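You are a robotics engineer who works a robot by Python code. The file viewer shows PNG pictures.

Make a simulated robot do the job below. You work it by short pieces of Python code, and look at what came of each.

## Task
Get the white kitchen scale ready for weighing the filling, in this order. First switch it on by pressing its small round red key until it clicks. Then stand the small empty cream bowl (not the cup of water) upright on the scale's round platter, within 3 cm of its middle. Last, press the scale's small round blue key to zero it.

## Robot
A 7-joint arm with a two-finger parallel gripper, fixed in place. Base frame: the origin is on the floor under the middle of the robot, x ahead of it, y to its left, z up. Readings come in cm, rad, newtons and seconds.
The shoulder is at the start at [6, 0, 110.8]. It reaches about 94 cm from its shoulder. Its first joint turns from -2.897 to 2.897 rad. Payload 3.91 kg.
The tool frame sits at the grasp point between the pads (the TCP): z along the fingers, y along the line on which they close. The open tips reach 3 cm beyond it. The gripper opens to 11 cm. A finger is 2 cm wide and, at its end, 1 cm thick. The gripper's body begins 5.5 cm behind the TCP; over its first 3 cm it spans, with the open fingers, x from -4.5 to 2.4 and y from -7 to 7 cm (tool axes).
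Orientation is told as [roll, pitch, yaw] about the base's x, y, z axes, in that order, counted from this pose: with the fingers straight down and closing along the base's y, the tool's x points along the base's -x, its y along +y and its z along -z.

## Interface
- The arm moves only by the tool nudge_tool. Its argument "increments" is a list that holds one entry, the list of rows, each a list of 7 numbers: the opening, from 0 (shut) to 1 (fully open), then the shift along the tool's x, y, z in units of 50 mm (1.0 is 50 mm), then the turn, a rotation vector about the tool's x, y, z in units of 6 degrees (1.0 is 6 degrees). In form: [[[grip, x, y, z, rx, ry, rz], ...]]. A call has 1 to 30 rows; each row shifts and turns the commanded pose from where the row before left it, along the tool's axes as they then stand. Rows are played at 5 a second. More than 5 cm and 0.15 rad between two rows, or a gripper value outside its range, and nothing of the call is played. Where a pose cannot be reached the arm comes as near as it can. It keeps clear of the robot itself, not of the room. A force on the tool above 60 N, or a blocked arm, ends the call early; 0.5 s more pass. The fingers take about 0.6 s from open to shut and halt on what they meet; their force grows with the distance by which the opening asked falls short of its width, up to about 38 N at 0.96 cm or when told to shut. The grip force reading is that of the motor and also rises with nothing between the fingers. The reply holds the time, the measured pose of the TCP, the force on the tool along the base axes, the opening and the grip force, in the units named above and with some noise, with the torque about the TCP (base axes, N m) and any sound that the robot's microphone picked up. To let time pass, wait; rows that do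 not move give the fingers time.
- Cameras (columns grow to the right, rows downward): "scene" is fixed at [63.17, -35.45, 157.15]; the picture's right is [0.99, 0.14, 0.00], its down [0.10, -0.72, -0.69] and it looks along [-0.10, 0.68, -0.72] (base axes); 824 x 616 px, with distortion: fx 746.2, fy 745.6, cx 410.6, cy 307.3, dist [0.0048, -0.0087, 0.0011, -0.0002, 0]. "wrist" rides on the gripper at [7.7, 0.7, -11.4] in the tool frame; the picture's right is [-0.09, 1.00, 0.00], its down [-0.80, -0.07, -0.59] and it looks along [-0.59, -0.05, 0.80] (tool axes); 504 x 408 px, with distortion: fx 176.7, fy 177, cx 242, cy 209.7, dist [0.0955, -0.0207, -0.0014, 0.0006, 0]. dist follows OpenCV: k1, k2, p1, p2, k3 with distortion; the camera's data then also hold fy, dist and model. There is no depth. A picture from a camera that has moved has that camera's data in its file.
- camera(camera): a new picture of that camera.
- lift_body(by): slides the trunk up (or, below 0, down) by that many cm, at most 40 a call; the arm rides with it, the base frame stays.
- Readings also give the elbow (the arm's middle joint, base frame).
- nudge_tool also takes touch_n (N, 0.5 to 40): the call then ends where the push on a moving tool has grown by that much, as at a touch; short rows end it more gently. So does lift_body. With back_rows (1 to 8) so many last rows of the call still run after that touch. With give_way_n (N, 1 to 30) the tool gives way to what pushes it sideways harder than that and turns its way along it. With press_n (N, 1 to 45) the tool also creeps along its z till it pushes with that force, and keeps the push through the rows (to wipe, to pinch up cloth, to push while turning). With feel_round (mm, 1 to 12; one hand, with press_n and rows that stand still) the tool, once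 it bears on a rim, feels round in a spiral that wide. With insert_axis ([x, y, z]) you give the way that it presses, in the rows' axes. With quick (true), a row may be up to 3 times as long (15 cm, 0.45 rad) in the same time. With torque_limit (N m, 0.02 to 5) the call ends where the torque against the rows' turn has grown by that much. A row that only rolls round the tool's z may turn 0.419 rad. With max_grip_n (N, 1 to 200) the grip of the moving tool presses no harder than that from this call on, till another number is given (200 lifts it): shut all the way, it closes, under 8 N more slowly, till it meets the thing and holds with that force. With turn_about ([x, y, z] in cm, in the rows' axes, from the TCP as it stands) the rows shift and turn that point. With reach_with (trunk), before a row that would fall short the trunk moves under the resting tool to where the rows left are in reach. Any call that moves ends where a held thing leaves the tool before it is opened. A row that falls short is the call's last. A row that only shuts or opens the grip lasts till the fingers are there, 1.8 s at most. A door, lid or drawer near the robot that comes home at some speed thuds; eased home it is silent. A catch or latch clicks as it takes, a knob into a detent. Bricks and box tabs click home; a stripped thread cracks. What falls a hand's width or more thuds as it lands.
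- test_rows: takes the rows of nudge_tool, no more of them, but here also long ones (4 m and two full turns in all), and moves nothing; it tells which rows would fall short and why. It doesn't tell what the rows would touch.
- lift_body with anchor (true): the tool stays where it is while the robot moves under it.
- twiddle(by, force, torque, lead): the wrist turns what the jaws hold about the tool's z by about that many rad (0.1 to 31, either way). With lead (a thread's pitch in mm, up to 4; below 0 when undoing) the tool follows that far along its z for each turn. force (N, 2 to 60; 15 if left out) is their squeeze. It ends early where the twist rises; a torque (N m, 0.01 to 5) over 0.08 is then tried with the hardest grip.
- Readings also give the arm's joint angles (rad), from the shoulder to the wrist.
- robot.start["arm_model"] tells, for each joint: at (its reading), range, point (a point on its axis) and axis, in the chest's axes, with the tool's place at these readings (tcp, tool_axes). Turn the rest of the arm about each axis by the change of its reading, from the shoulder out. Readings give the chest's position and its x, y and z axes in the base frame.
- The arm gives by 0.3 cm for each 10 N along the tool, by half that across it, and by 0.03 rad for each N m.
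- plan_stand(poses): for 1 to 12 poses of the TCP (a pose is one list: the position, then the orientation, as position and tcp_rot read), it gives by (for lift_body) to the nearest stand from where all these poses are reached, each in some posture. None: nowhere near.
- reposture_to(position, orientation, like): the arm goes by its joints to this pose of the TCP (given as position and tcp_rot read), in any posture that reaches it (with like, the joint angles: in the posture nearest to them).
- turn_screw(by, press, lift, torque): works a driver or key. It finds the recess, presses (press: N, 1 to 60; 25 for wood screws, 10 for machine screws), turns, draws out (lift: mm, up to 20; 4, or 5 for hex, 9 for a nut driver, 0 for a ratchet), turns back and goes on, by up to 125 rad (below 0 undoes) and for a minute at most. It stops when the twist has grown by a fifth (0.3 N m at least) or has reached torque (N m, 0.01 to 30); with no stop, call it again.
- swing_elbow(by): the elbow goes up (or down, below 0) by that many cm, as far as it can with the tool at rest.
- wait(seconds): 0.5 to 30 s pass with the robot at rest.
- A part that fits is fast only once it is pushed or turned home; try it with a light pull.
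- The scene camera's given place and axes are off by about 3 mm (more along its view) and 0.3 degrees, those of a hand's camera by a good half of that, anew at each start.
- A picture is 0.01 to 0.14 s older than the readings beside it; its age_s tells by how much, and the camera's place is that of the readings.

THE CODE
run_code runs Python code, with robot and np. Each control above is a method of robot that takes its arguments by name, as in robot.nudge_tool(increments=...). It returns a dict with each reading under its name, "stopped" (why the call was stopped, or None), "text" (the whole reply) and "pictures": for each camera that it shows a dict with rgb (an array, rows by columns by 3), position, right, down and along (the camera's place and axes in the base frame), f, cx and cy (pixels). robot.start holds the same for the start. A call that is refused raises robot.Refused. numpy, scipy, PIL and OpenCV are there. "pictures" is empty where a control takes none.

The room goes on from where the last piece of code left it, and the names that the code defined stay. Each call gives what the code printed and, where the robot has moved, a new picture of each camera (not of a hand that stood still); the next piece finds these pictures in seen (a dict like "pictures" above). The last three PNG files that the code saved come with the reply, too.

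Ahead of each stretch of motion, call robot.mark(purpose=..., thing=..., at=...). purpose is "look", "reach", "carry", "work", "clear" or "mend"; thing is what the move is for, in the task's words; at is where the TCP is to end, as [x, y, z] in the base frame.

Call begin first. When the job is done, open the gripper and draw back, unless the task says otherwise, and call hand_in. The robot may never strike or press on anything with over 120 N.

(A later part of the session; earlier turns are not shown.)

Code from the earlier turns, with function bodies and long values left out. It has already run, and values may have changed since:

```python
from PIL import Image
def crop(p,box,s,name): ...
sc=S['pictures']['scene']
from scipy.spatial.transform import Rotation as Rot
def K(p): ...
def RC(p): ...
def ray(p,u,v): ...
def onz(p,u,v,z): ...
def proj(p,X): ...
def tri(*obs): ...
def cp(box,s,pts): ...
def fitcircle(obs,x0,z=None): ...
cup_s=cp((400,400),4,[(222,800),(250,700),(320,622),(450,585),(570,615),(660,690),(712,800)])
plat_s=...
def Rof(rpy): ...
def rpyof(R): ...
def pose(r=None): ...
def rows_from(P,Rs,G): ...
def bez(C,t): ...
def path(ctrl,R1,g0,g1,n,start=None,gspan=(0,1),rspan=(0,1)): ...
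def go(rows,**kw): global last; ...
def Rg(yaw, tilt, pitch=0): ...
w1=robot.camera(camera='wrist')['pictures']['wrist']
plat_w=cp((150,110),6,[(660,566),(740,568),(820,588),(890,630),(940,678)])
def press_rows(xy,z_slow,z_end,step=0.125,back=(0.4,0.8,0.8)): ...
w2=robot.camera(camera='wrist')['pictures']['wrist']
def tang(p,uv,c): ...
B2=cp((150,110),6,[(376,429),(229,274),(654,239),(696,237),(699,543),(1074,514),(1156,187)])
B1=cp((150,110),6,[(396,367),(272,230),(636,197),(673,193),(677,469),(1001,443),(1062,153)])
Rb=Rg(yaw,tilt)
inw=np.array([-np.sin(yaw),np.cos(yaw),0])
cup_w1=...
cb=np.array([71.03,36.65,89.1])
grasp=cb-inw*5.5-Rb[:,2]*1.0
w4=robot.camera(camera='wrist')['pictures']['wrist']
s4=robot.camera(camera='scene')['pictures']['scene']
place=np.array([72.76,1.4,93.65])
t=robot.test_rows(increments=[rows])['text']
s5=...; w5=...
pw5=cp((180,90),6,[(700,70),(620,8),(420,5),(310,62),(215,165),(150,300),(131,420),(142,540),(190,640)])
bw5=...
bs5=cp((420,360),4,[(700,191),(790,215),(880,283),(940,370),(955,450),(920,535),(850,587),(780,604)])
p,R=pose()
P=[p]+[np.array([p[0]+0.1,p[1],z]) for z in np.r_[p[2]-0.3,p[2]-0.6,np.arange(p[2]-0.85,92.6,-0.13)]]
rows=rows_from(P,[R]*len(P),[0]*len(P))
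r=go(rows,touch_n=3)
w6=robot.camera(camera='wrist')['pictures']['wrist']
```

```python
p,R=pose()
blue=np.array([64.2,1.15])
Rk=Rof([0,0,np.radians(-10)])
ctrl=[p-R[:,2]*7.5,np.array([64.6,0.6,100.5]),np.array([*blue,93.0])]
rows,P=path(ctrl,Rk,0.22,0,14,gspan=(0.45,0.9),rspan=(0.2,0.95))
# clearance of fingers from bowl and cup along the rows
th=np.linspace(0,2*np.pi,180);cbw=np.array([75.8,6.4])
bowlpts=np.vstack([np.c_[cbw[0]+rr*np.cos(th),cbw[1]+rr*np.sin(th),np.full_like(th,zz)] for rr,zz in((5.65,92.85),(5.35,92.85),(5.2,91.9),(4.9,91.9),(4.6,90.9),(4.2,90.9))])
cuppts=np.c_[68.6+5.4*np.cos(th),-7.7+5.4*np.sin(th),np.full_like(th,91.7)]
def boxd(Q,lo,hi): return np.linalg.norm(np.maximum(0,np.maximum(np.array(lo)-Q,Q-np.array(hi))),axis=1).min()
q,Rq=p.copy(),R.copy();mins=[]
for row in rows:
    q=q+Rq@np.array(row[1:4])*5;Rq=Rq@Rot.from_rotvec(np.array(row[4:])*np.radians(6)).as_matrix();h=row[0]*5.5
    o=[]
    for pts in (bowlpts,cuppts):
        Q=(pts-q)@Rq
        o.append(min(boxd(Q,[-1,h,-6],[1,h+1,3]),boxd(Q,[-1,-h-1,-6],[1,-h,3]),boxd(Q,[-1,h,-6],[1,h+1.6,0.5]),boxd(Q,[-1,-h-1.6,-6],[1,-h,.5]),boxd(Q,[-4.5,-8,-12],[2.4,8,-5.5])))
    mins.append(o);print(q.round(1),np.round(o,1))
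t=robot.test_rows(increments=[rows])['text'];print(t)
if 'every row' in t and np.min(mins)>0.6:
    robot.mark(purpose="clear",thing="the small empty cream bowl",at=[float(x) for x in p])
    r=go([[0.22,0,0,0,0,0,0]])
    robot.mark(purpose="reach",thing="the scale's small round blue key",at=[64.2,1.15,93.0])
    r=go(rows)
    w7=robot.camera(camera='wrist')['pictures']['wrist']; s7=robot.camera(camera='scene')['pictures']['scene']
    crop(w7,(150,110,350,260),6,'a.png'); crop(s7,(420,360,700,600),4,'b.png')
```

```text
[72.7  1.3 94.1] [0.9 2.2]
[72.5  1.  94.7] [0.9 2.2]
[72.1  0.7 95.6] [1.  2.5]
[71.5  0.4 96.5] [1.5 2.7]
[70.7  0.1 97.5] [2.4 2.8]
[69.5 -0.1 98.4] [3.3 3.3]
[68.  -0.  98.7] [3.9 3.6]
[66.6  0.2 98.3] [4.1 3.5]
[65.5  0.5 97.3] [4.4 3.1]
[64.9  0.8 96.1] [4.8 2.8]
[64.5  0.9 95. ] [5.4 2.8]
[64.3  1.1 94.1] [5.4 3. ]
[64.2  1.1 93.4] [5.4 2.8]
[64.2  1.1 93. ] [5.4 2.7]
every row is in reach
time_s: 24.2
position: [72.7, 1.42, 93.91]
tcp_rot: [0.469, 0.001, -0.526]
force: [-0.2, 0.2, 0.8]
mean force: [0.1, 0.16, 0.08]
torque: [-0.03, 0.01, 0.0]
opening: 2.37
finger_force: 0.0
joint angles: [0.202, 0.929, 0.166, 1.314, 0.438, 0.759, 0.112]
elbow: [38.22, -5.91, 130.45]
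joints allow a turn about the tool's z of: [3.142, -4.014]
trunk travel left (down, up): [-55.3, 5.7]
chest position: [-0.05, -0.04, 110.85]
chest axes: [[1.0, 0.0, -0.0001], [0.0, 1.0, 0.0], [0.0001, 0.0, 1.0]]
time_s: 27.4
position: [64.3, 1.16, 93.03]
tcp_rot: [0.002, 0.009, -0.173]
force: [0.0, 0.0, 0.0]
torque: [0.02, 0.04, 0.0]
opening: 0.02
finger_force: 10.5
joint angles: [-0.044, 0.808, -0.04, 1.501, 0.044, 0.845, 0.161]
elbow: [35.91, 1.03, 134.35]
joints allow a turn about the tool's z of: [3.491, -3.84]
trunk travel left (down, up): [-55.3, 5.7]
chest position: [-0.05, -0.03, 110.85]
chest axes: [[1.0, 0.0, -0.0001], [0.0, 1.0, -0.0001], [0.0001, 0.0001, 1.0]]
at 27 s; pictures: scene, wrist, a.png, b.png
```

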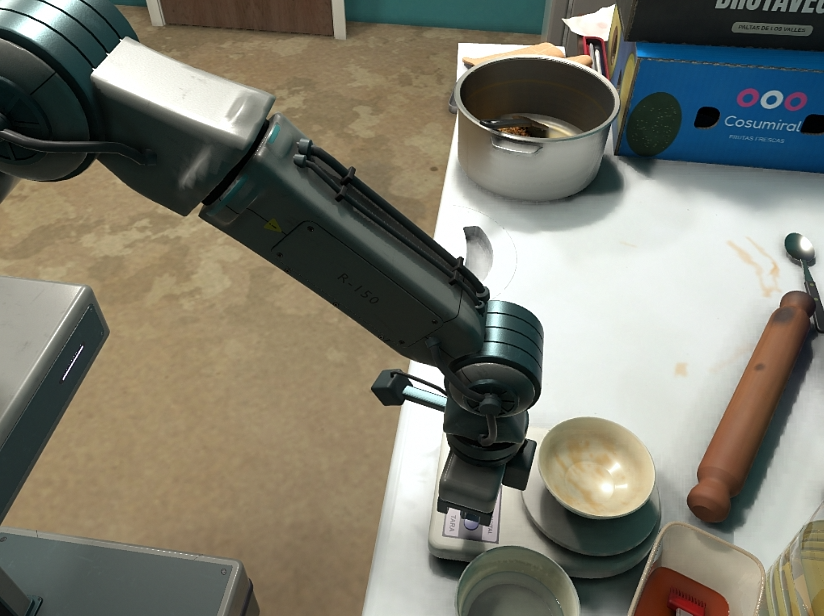

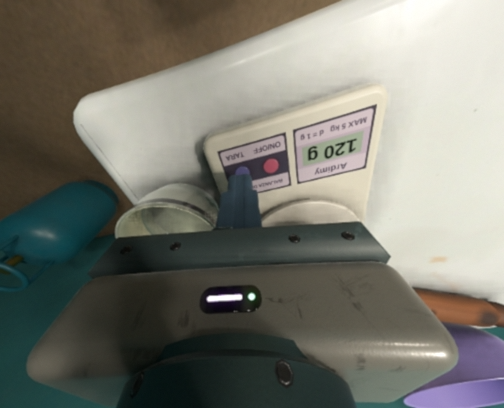

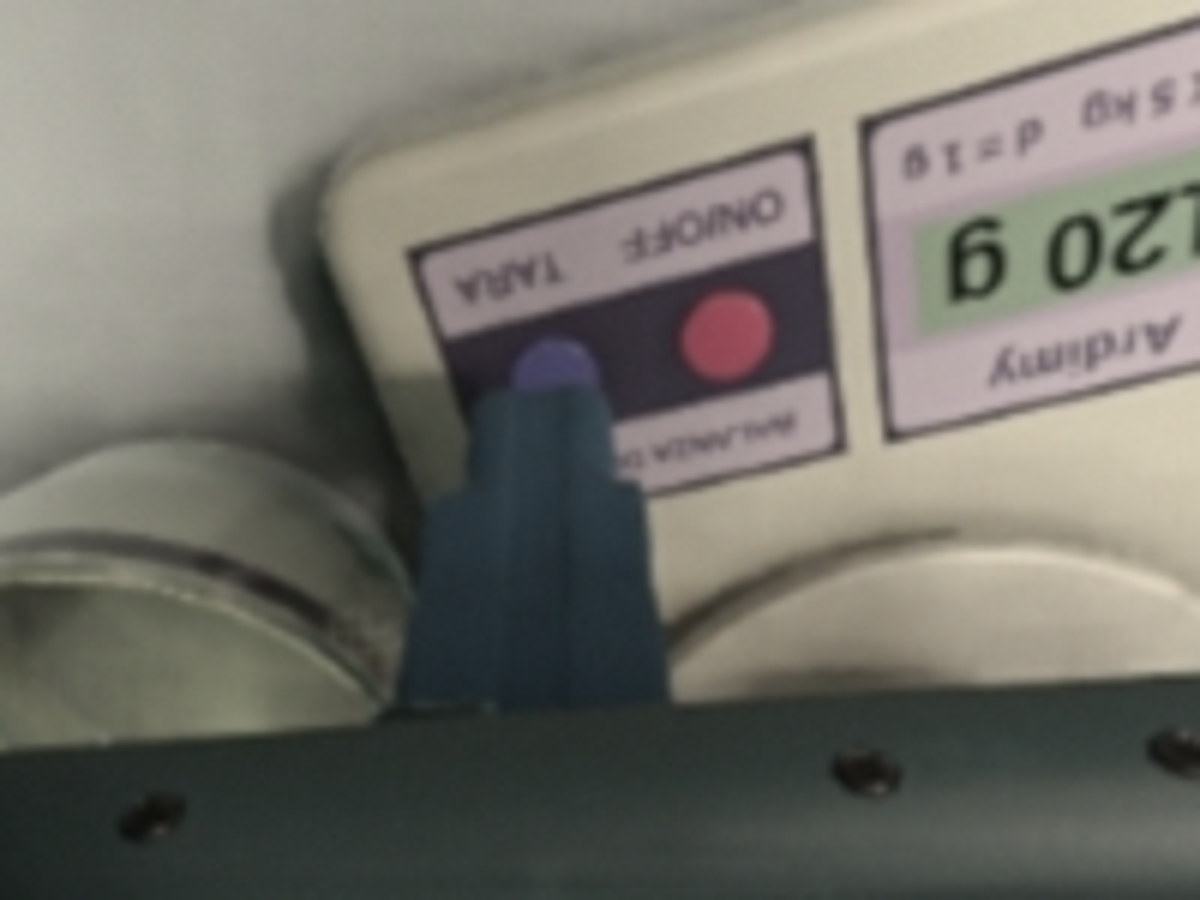

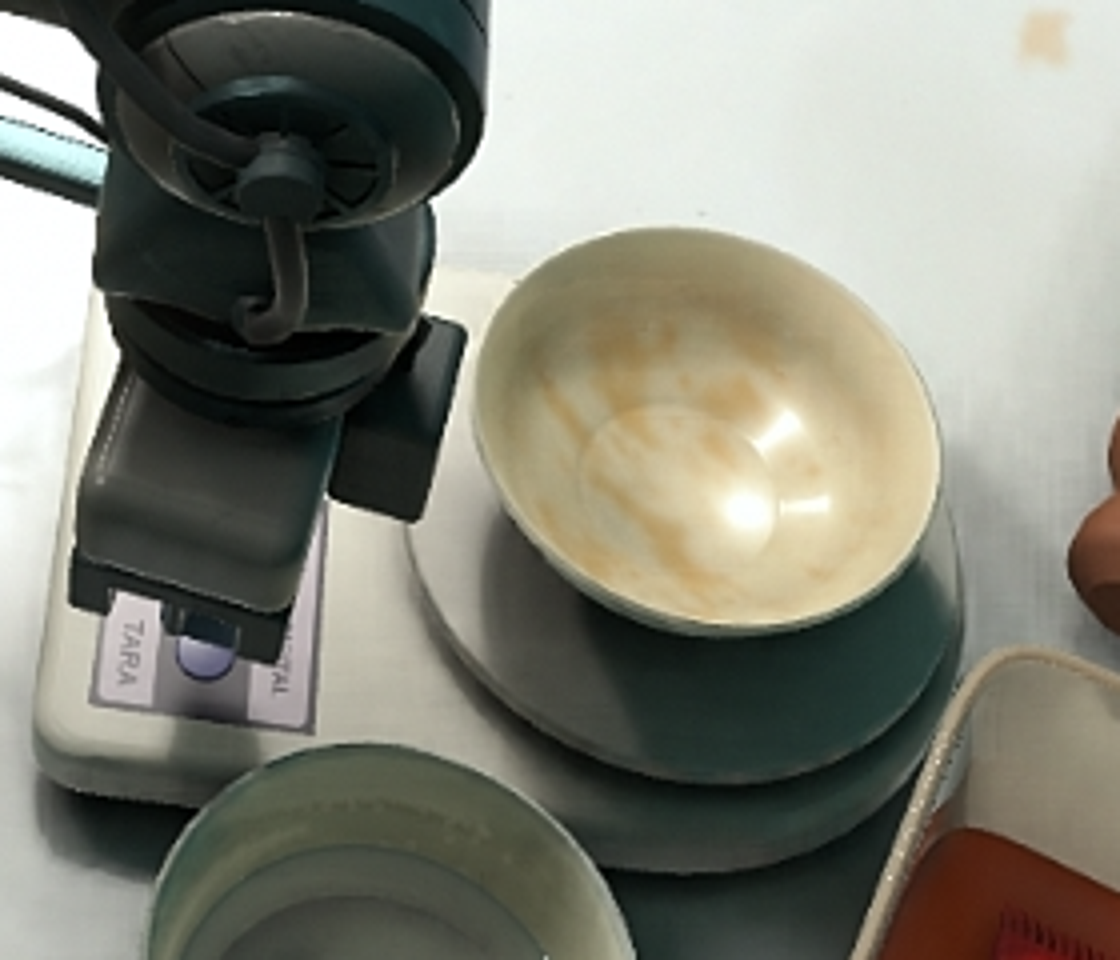

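```python
bs7=cp((420,360),4,[(472,400),(495,310),(570,248),(680,227),(790,255),(885,333),(943,460),(915,555),(840,611),(745,627),(630,598),(525,520)])
fb=fitcircle([(s7,bs7)],[76,6,5.6],92.9);fp=fitcircle([(sc,plat_s)],[76,6,7],88.8);print(fb,fp)
off=np.linalg.norm(fb[0][:2]-fp[0][:2]);print('offset',off)
print('blue',onz(w7,*cp((150,110),6,[(555,383)])[0],87.8))
if off<1.5:
    rows=press_rows((64.25,1.2),91.5,90.125);print(len(rows))
    robot.mark(purpose="work",thing="the scale's small round blue key",at=[64.25,1.2,90.6])
    r=go(rows,touch_n=7,back_rows=3)
    w8=robot.camera(camera='wrist')['pictures']['wrist']
    crop(w8,(190,80,400,240),5,'a.png')
```

```text
(array([75.6,  6.7,  5.7]), np.float64(0.63)) (array([75.63,  6.4 ,  6.94]), np.float64(0.83))
offset 0.30149626863362666
blue [64.33591958  1.06550503 87.8       ]
18
time_s: 31.6
position: [64.22, 1.22, 92.31]
tcp_rot: [0.002, 0.009, -0.173]
force: [0.1, 0.1, 0.0]
torque: [0.03, 0.01, 0.02]
opening: 0.02
finger_force: 9.6
joint angles: [-0.045, 0.819, -0.038, 1.506, 0.044, 0.829, 0.162]
elbow: [35.94, 1.0, 134.01]
joints allow a turn about the tool's z of: [3.491, -3.84]
trunk travel left (down, up): [-55.3, 5.7]
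chest position: [-0.05, -0.04, 110.85]
chest axes: [[1.0, 0.0, 0.0], [0.0, 1.0, -0.0001], [0.0, 0.0001, 1.0]]
heard: click
at 32 s; pictures: scene, wrist, a.png
```

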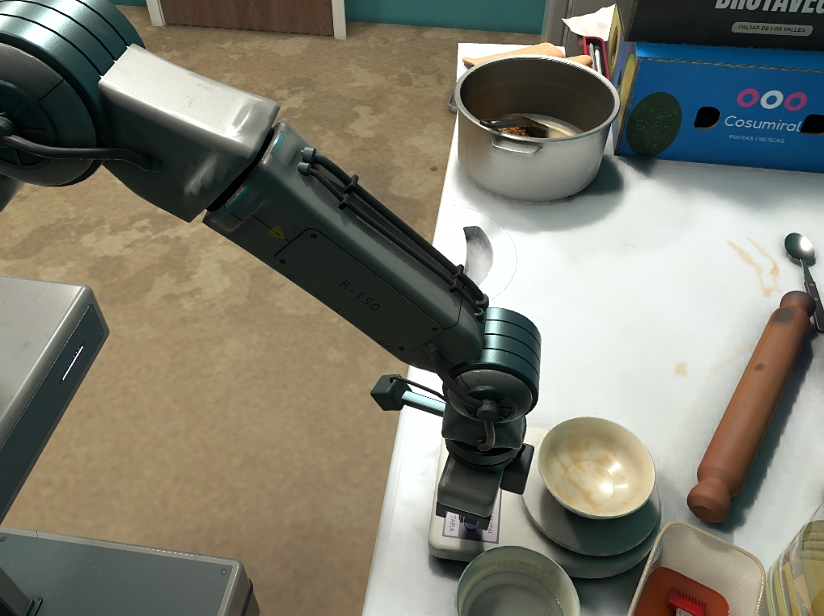

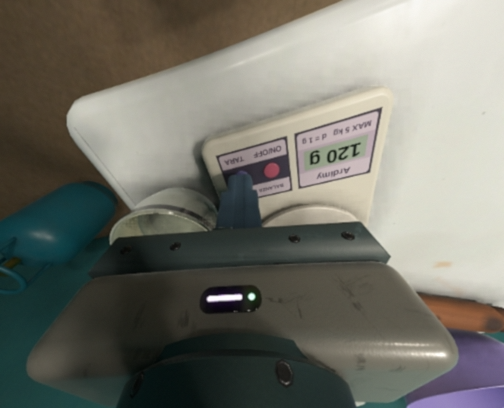

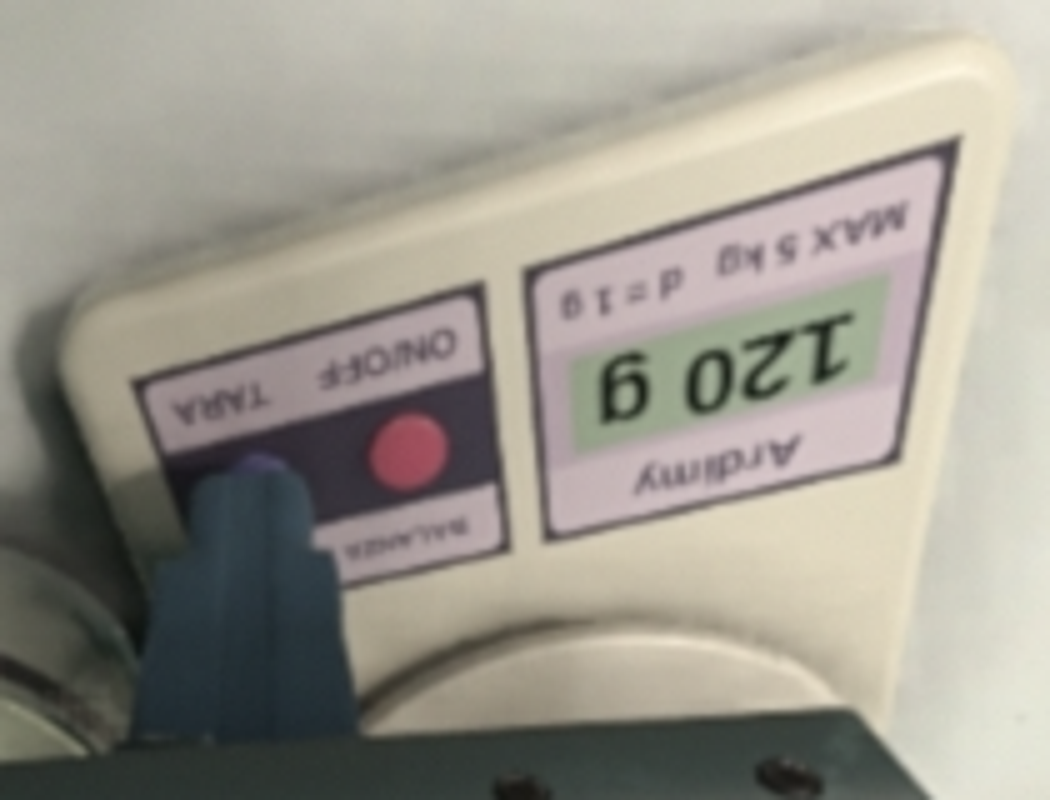

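```python
last=robot.wait(seconds=2);print(last['text'])
w9=robot.camera(camera='wrist')['pictures']['wrist']
crop(w9,(190,80,400,240),5,'a.png')
```

```text
time_s: 33.6
position: [64.23, 1.22, 92.31]
tcp_rot: [0.002, 0.009, -0.173]
force: [0.0, 0.6, -0.1]
mean force: [0.0, 0.0, -0.12]
torque: [0.01, 0.01, 0.04]
opening: 0.02
finger_force: 9.9
joint angles: [-0.045, 0.819, -0.038, 1.506, 0.044, 0.829, 0.161]
elbow: [35.94, 1.0, 134.01]
trunk travel left (down, up): [-55.3, 5.7]
chest position: [-0.05, -0.04, 110.85]
chest axes: [[1.0, 0.0, -0.0001], [0.0, 1.0, -0.0001], [0.0001, 0.0001, 1.0]]
at 34 s; pictures: scene, wrist, a.png
```

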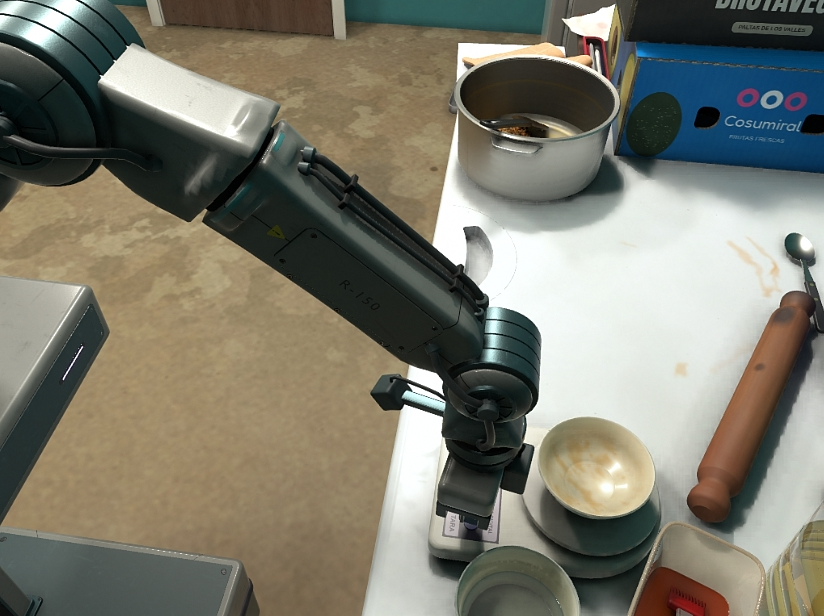

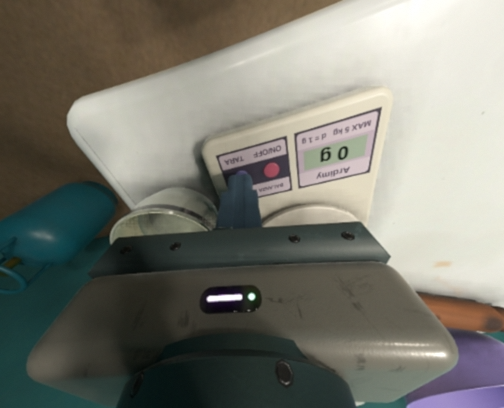

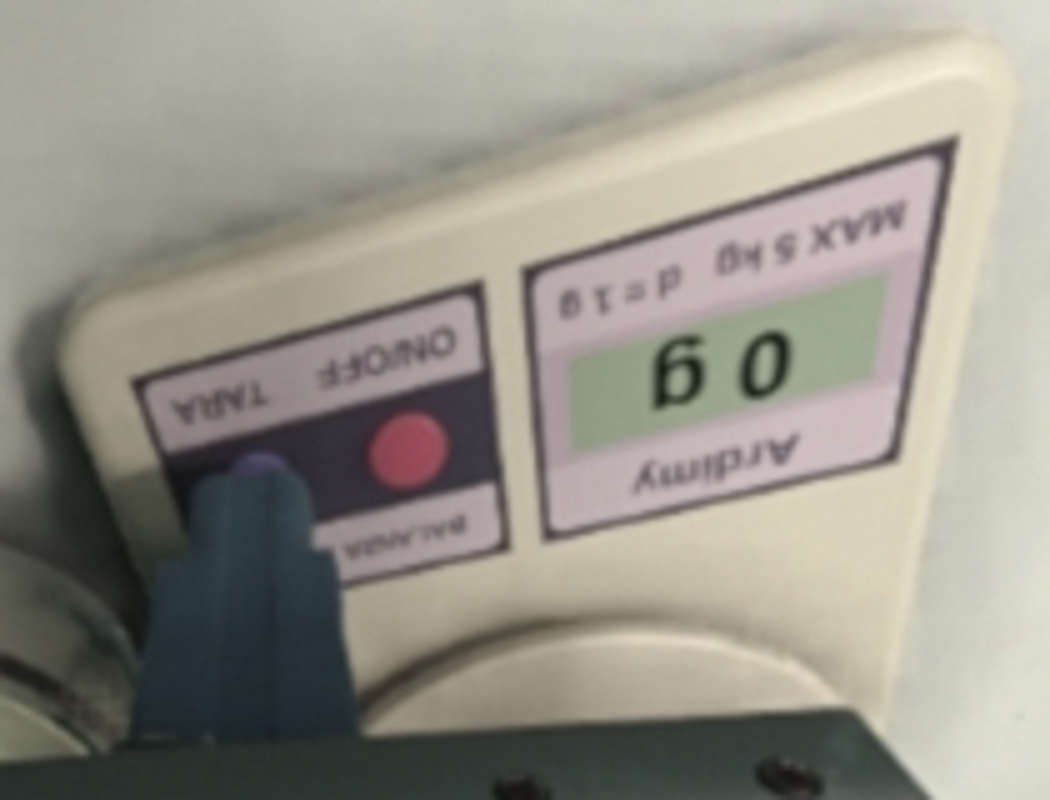

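```python
p,R=pose();end=[53,3,107]
rows,P=path([p+[0,0,10],end],R,0,1,10,gspan=(0.3,0.95))
t=robot.test_rows(increments=[rows])['text'];print(t)
if 'every row' in t:
    robot.mark(purpose="clear",thing="the white kitchen scale",at=end)
    r=go(rows)
s9=robot.camera(camera='scene')['pictures']['scene']
crop(s9,(400,400,700,616),4,'a.png')
d=np.abs(np.asarray(s9['rgb']).astype(int)-np.asarray(sc['rgb']).astype(int)).clip(0,85)*3
Image.fromarray(d.astype(np.uint8)).save('b.png')
```

```text
every row is in reach
time_s: 36.1
position: [53.05, 3.2, 107.14]
tcp_rot: [0.0, 0.007, -0.172]
force: [-0.5, -0.6, 0.4]
torque: [-0.01, -0.01, 0.0]
opening: 10.99
finger_force: 0.1
joint angles: [-0.103, 0.354, -0.045, 1.847, 0.021, 0.948, 0.222]
elbow: [22.34, 1.6, 145.17]
joints allow a turn about the tool's z of: [3.665, -4.189]
trunk travel left (down, up): [-55.3, 5.7]
chest position: [-0.04, -0.03, 110.85]
chest axes: [[1.0, 0.0, -0.0002], [0.0, 1.0, -0.0002], [0.0002, 0.0002, 1.0]]
at 36 s; pictures: scene, wrist, a.png, b.png
```

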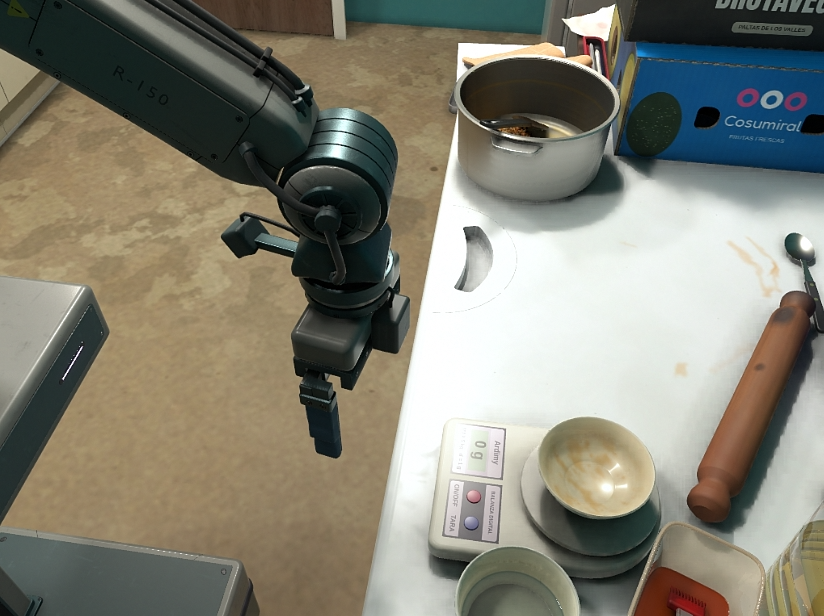

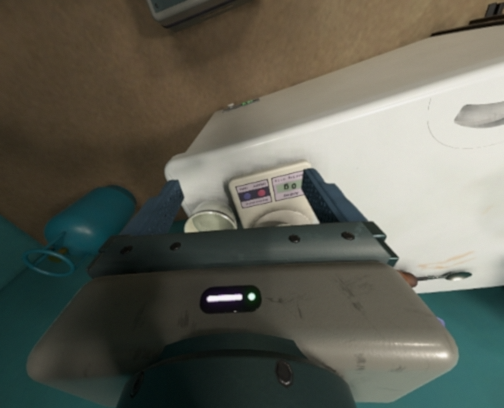

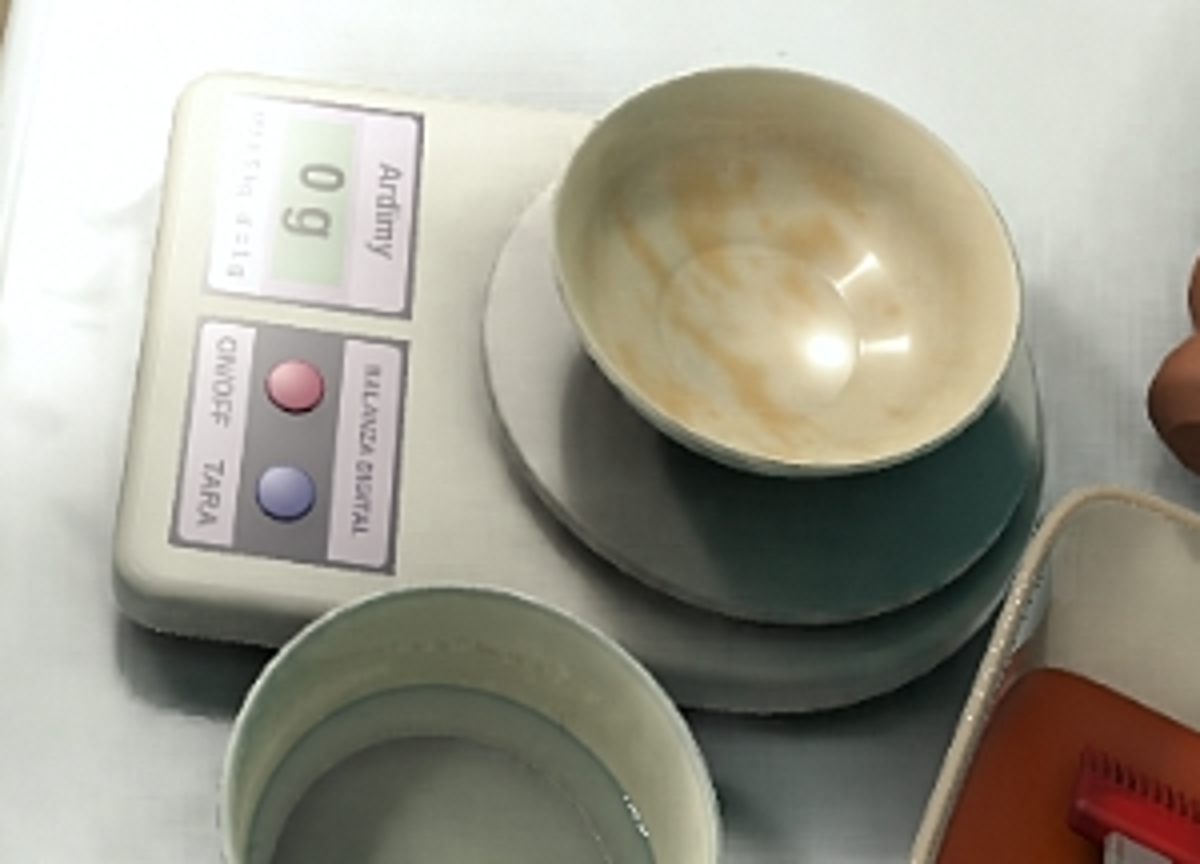

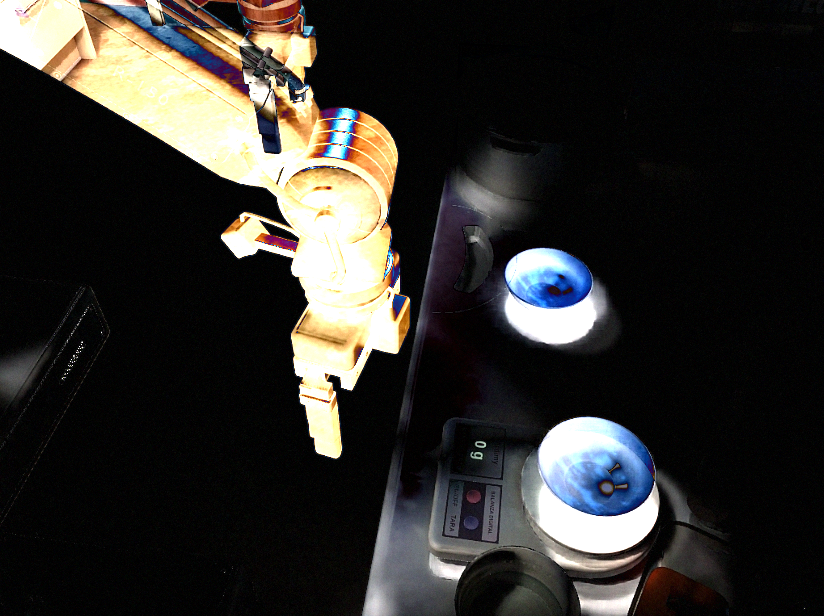

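Request:
hand_in()

```text
Handed in.
```

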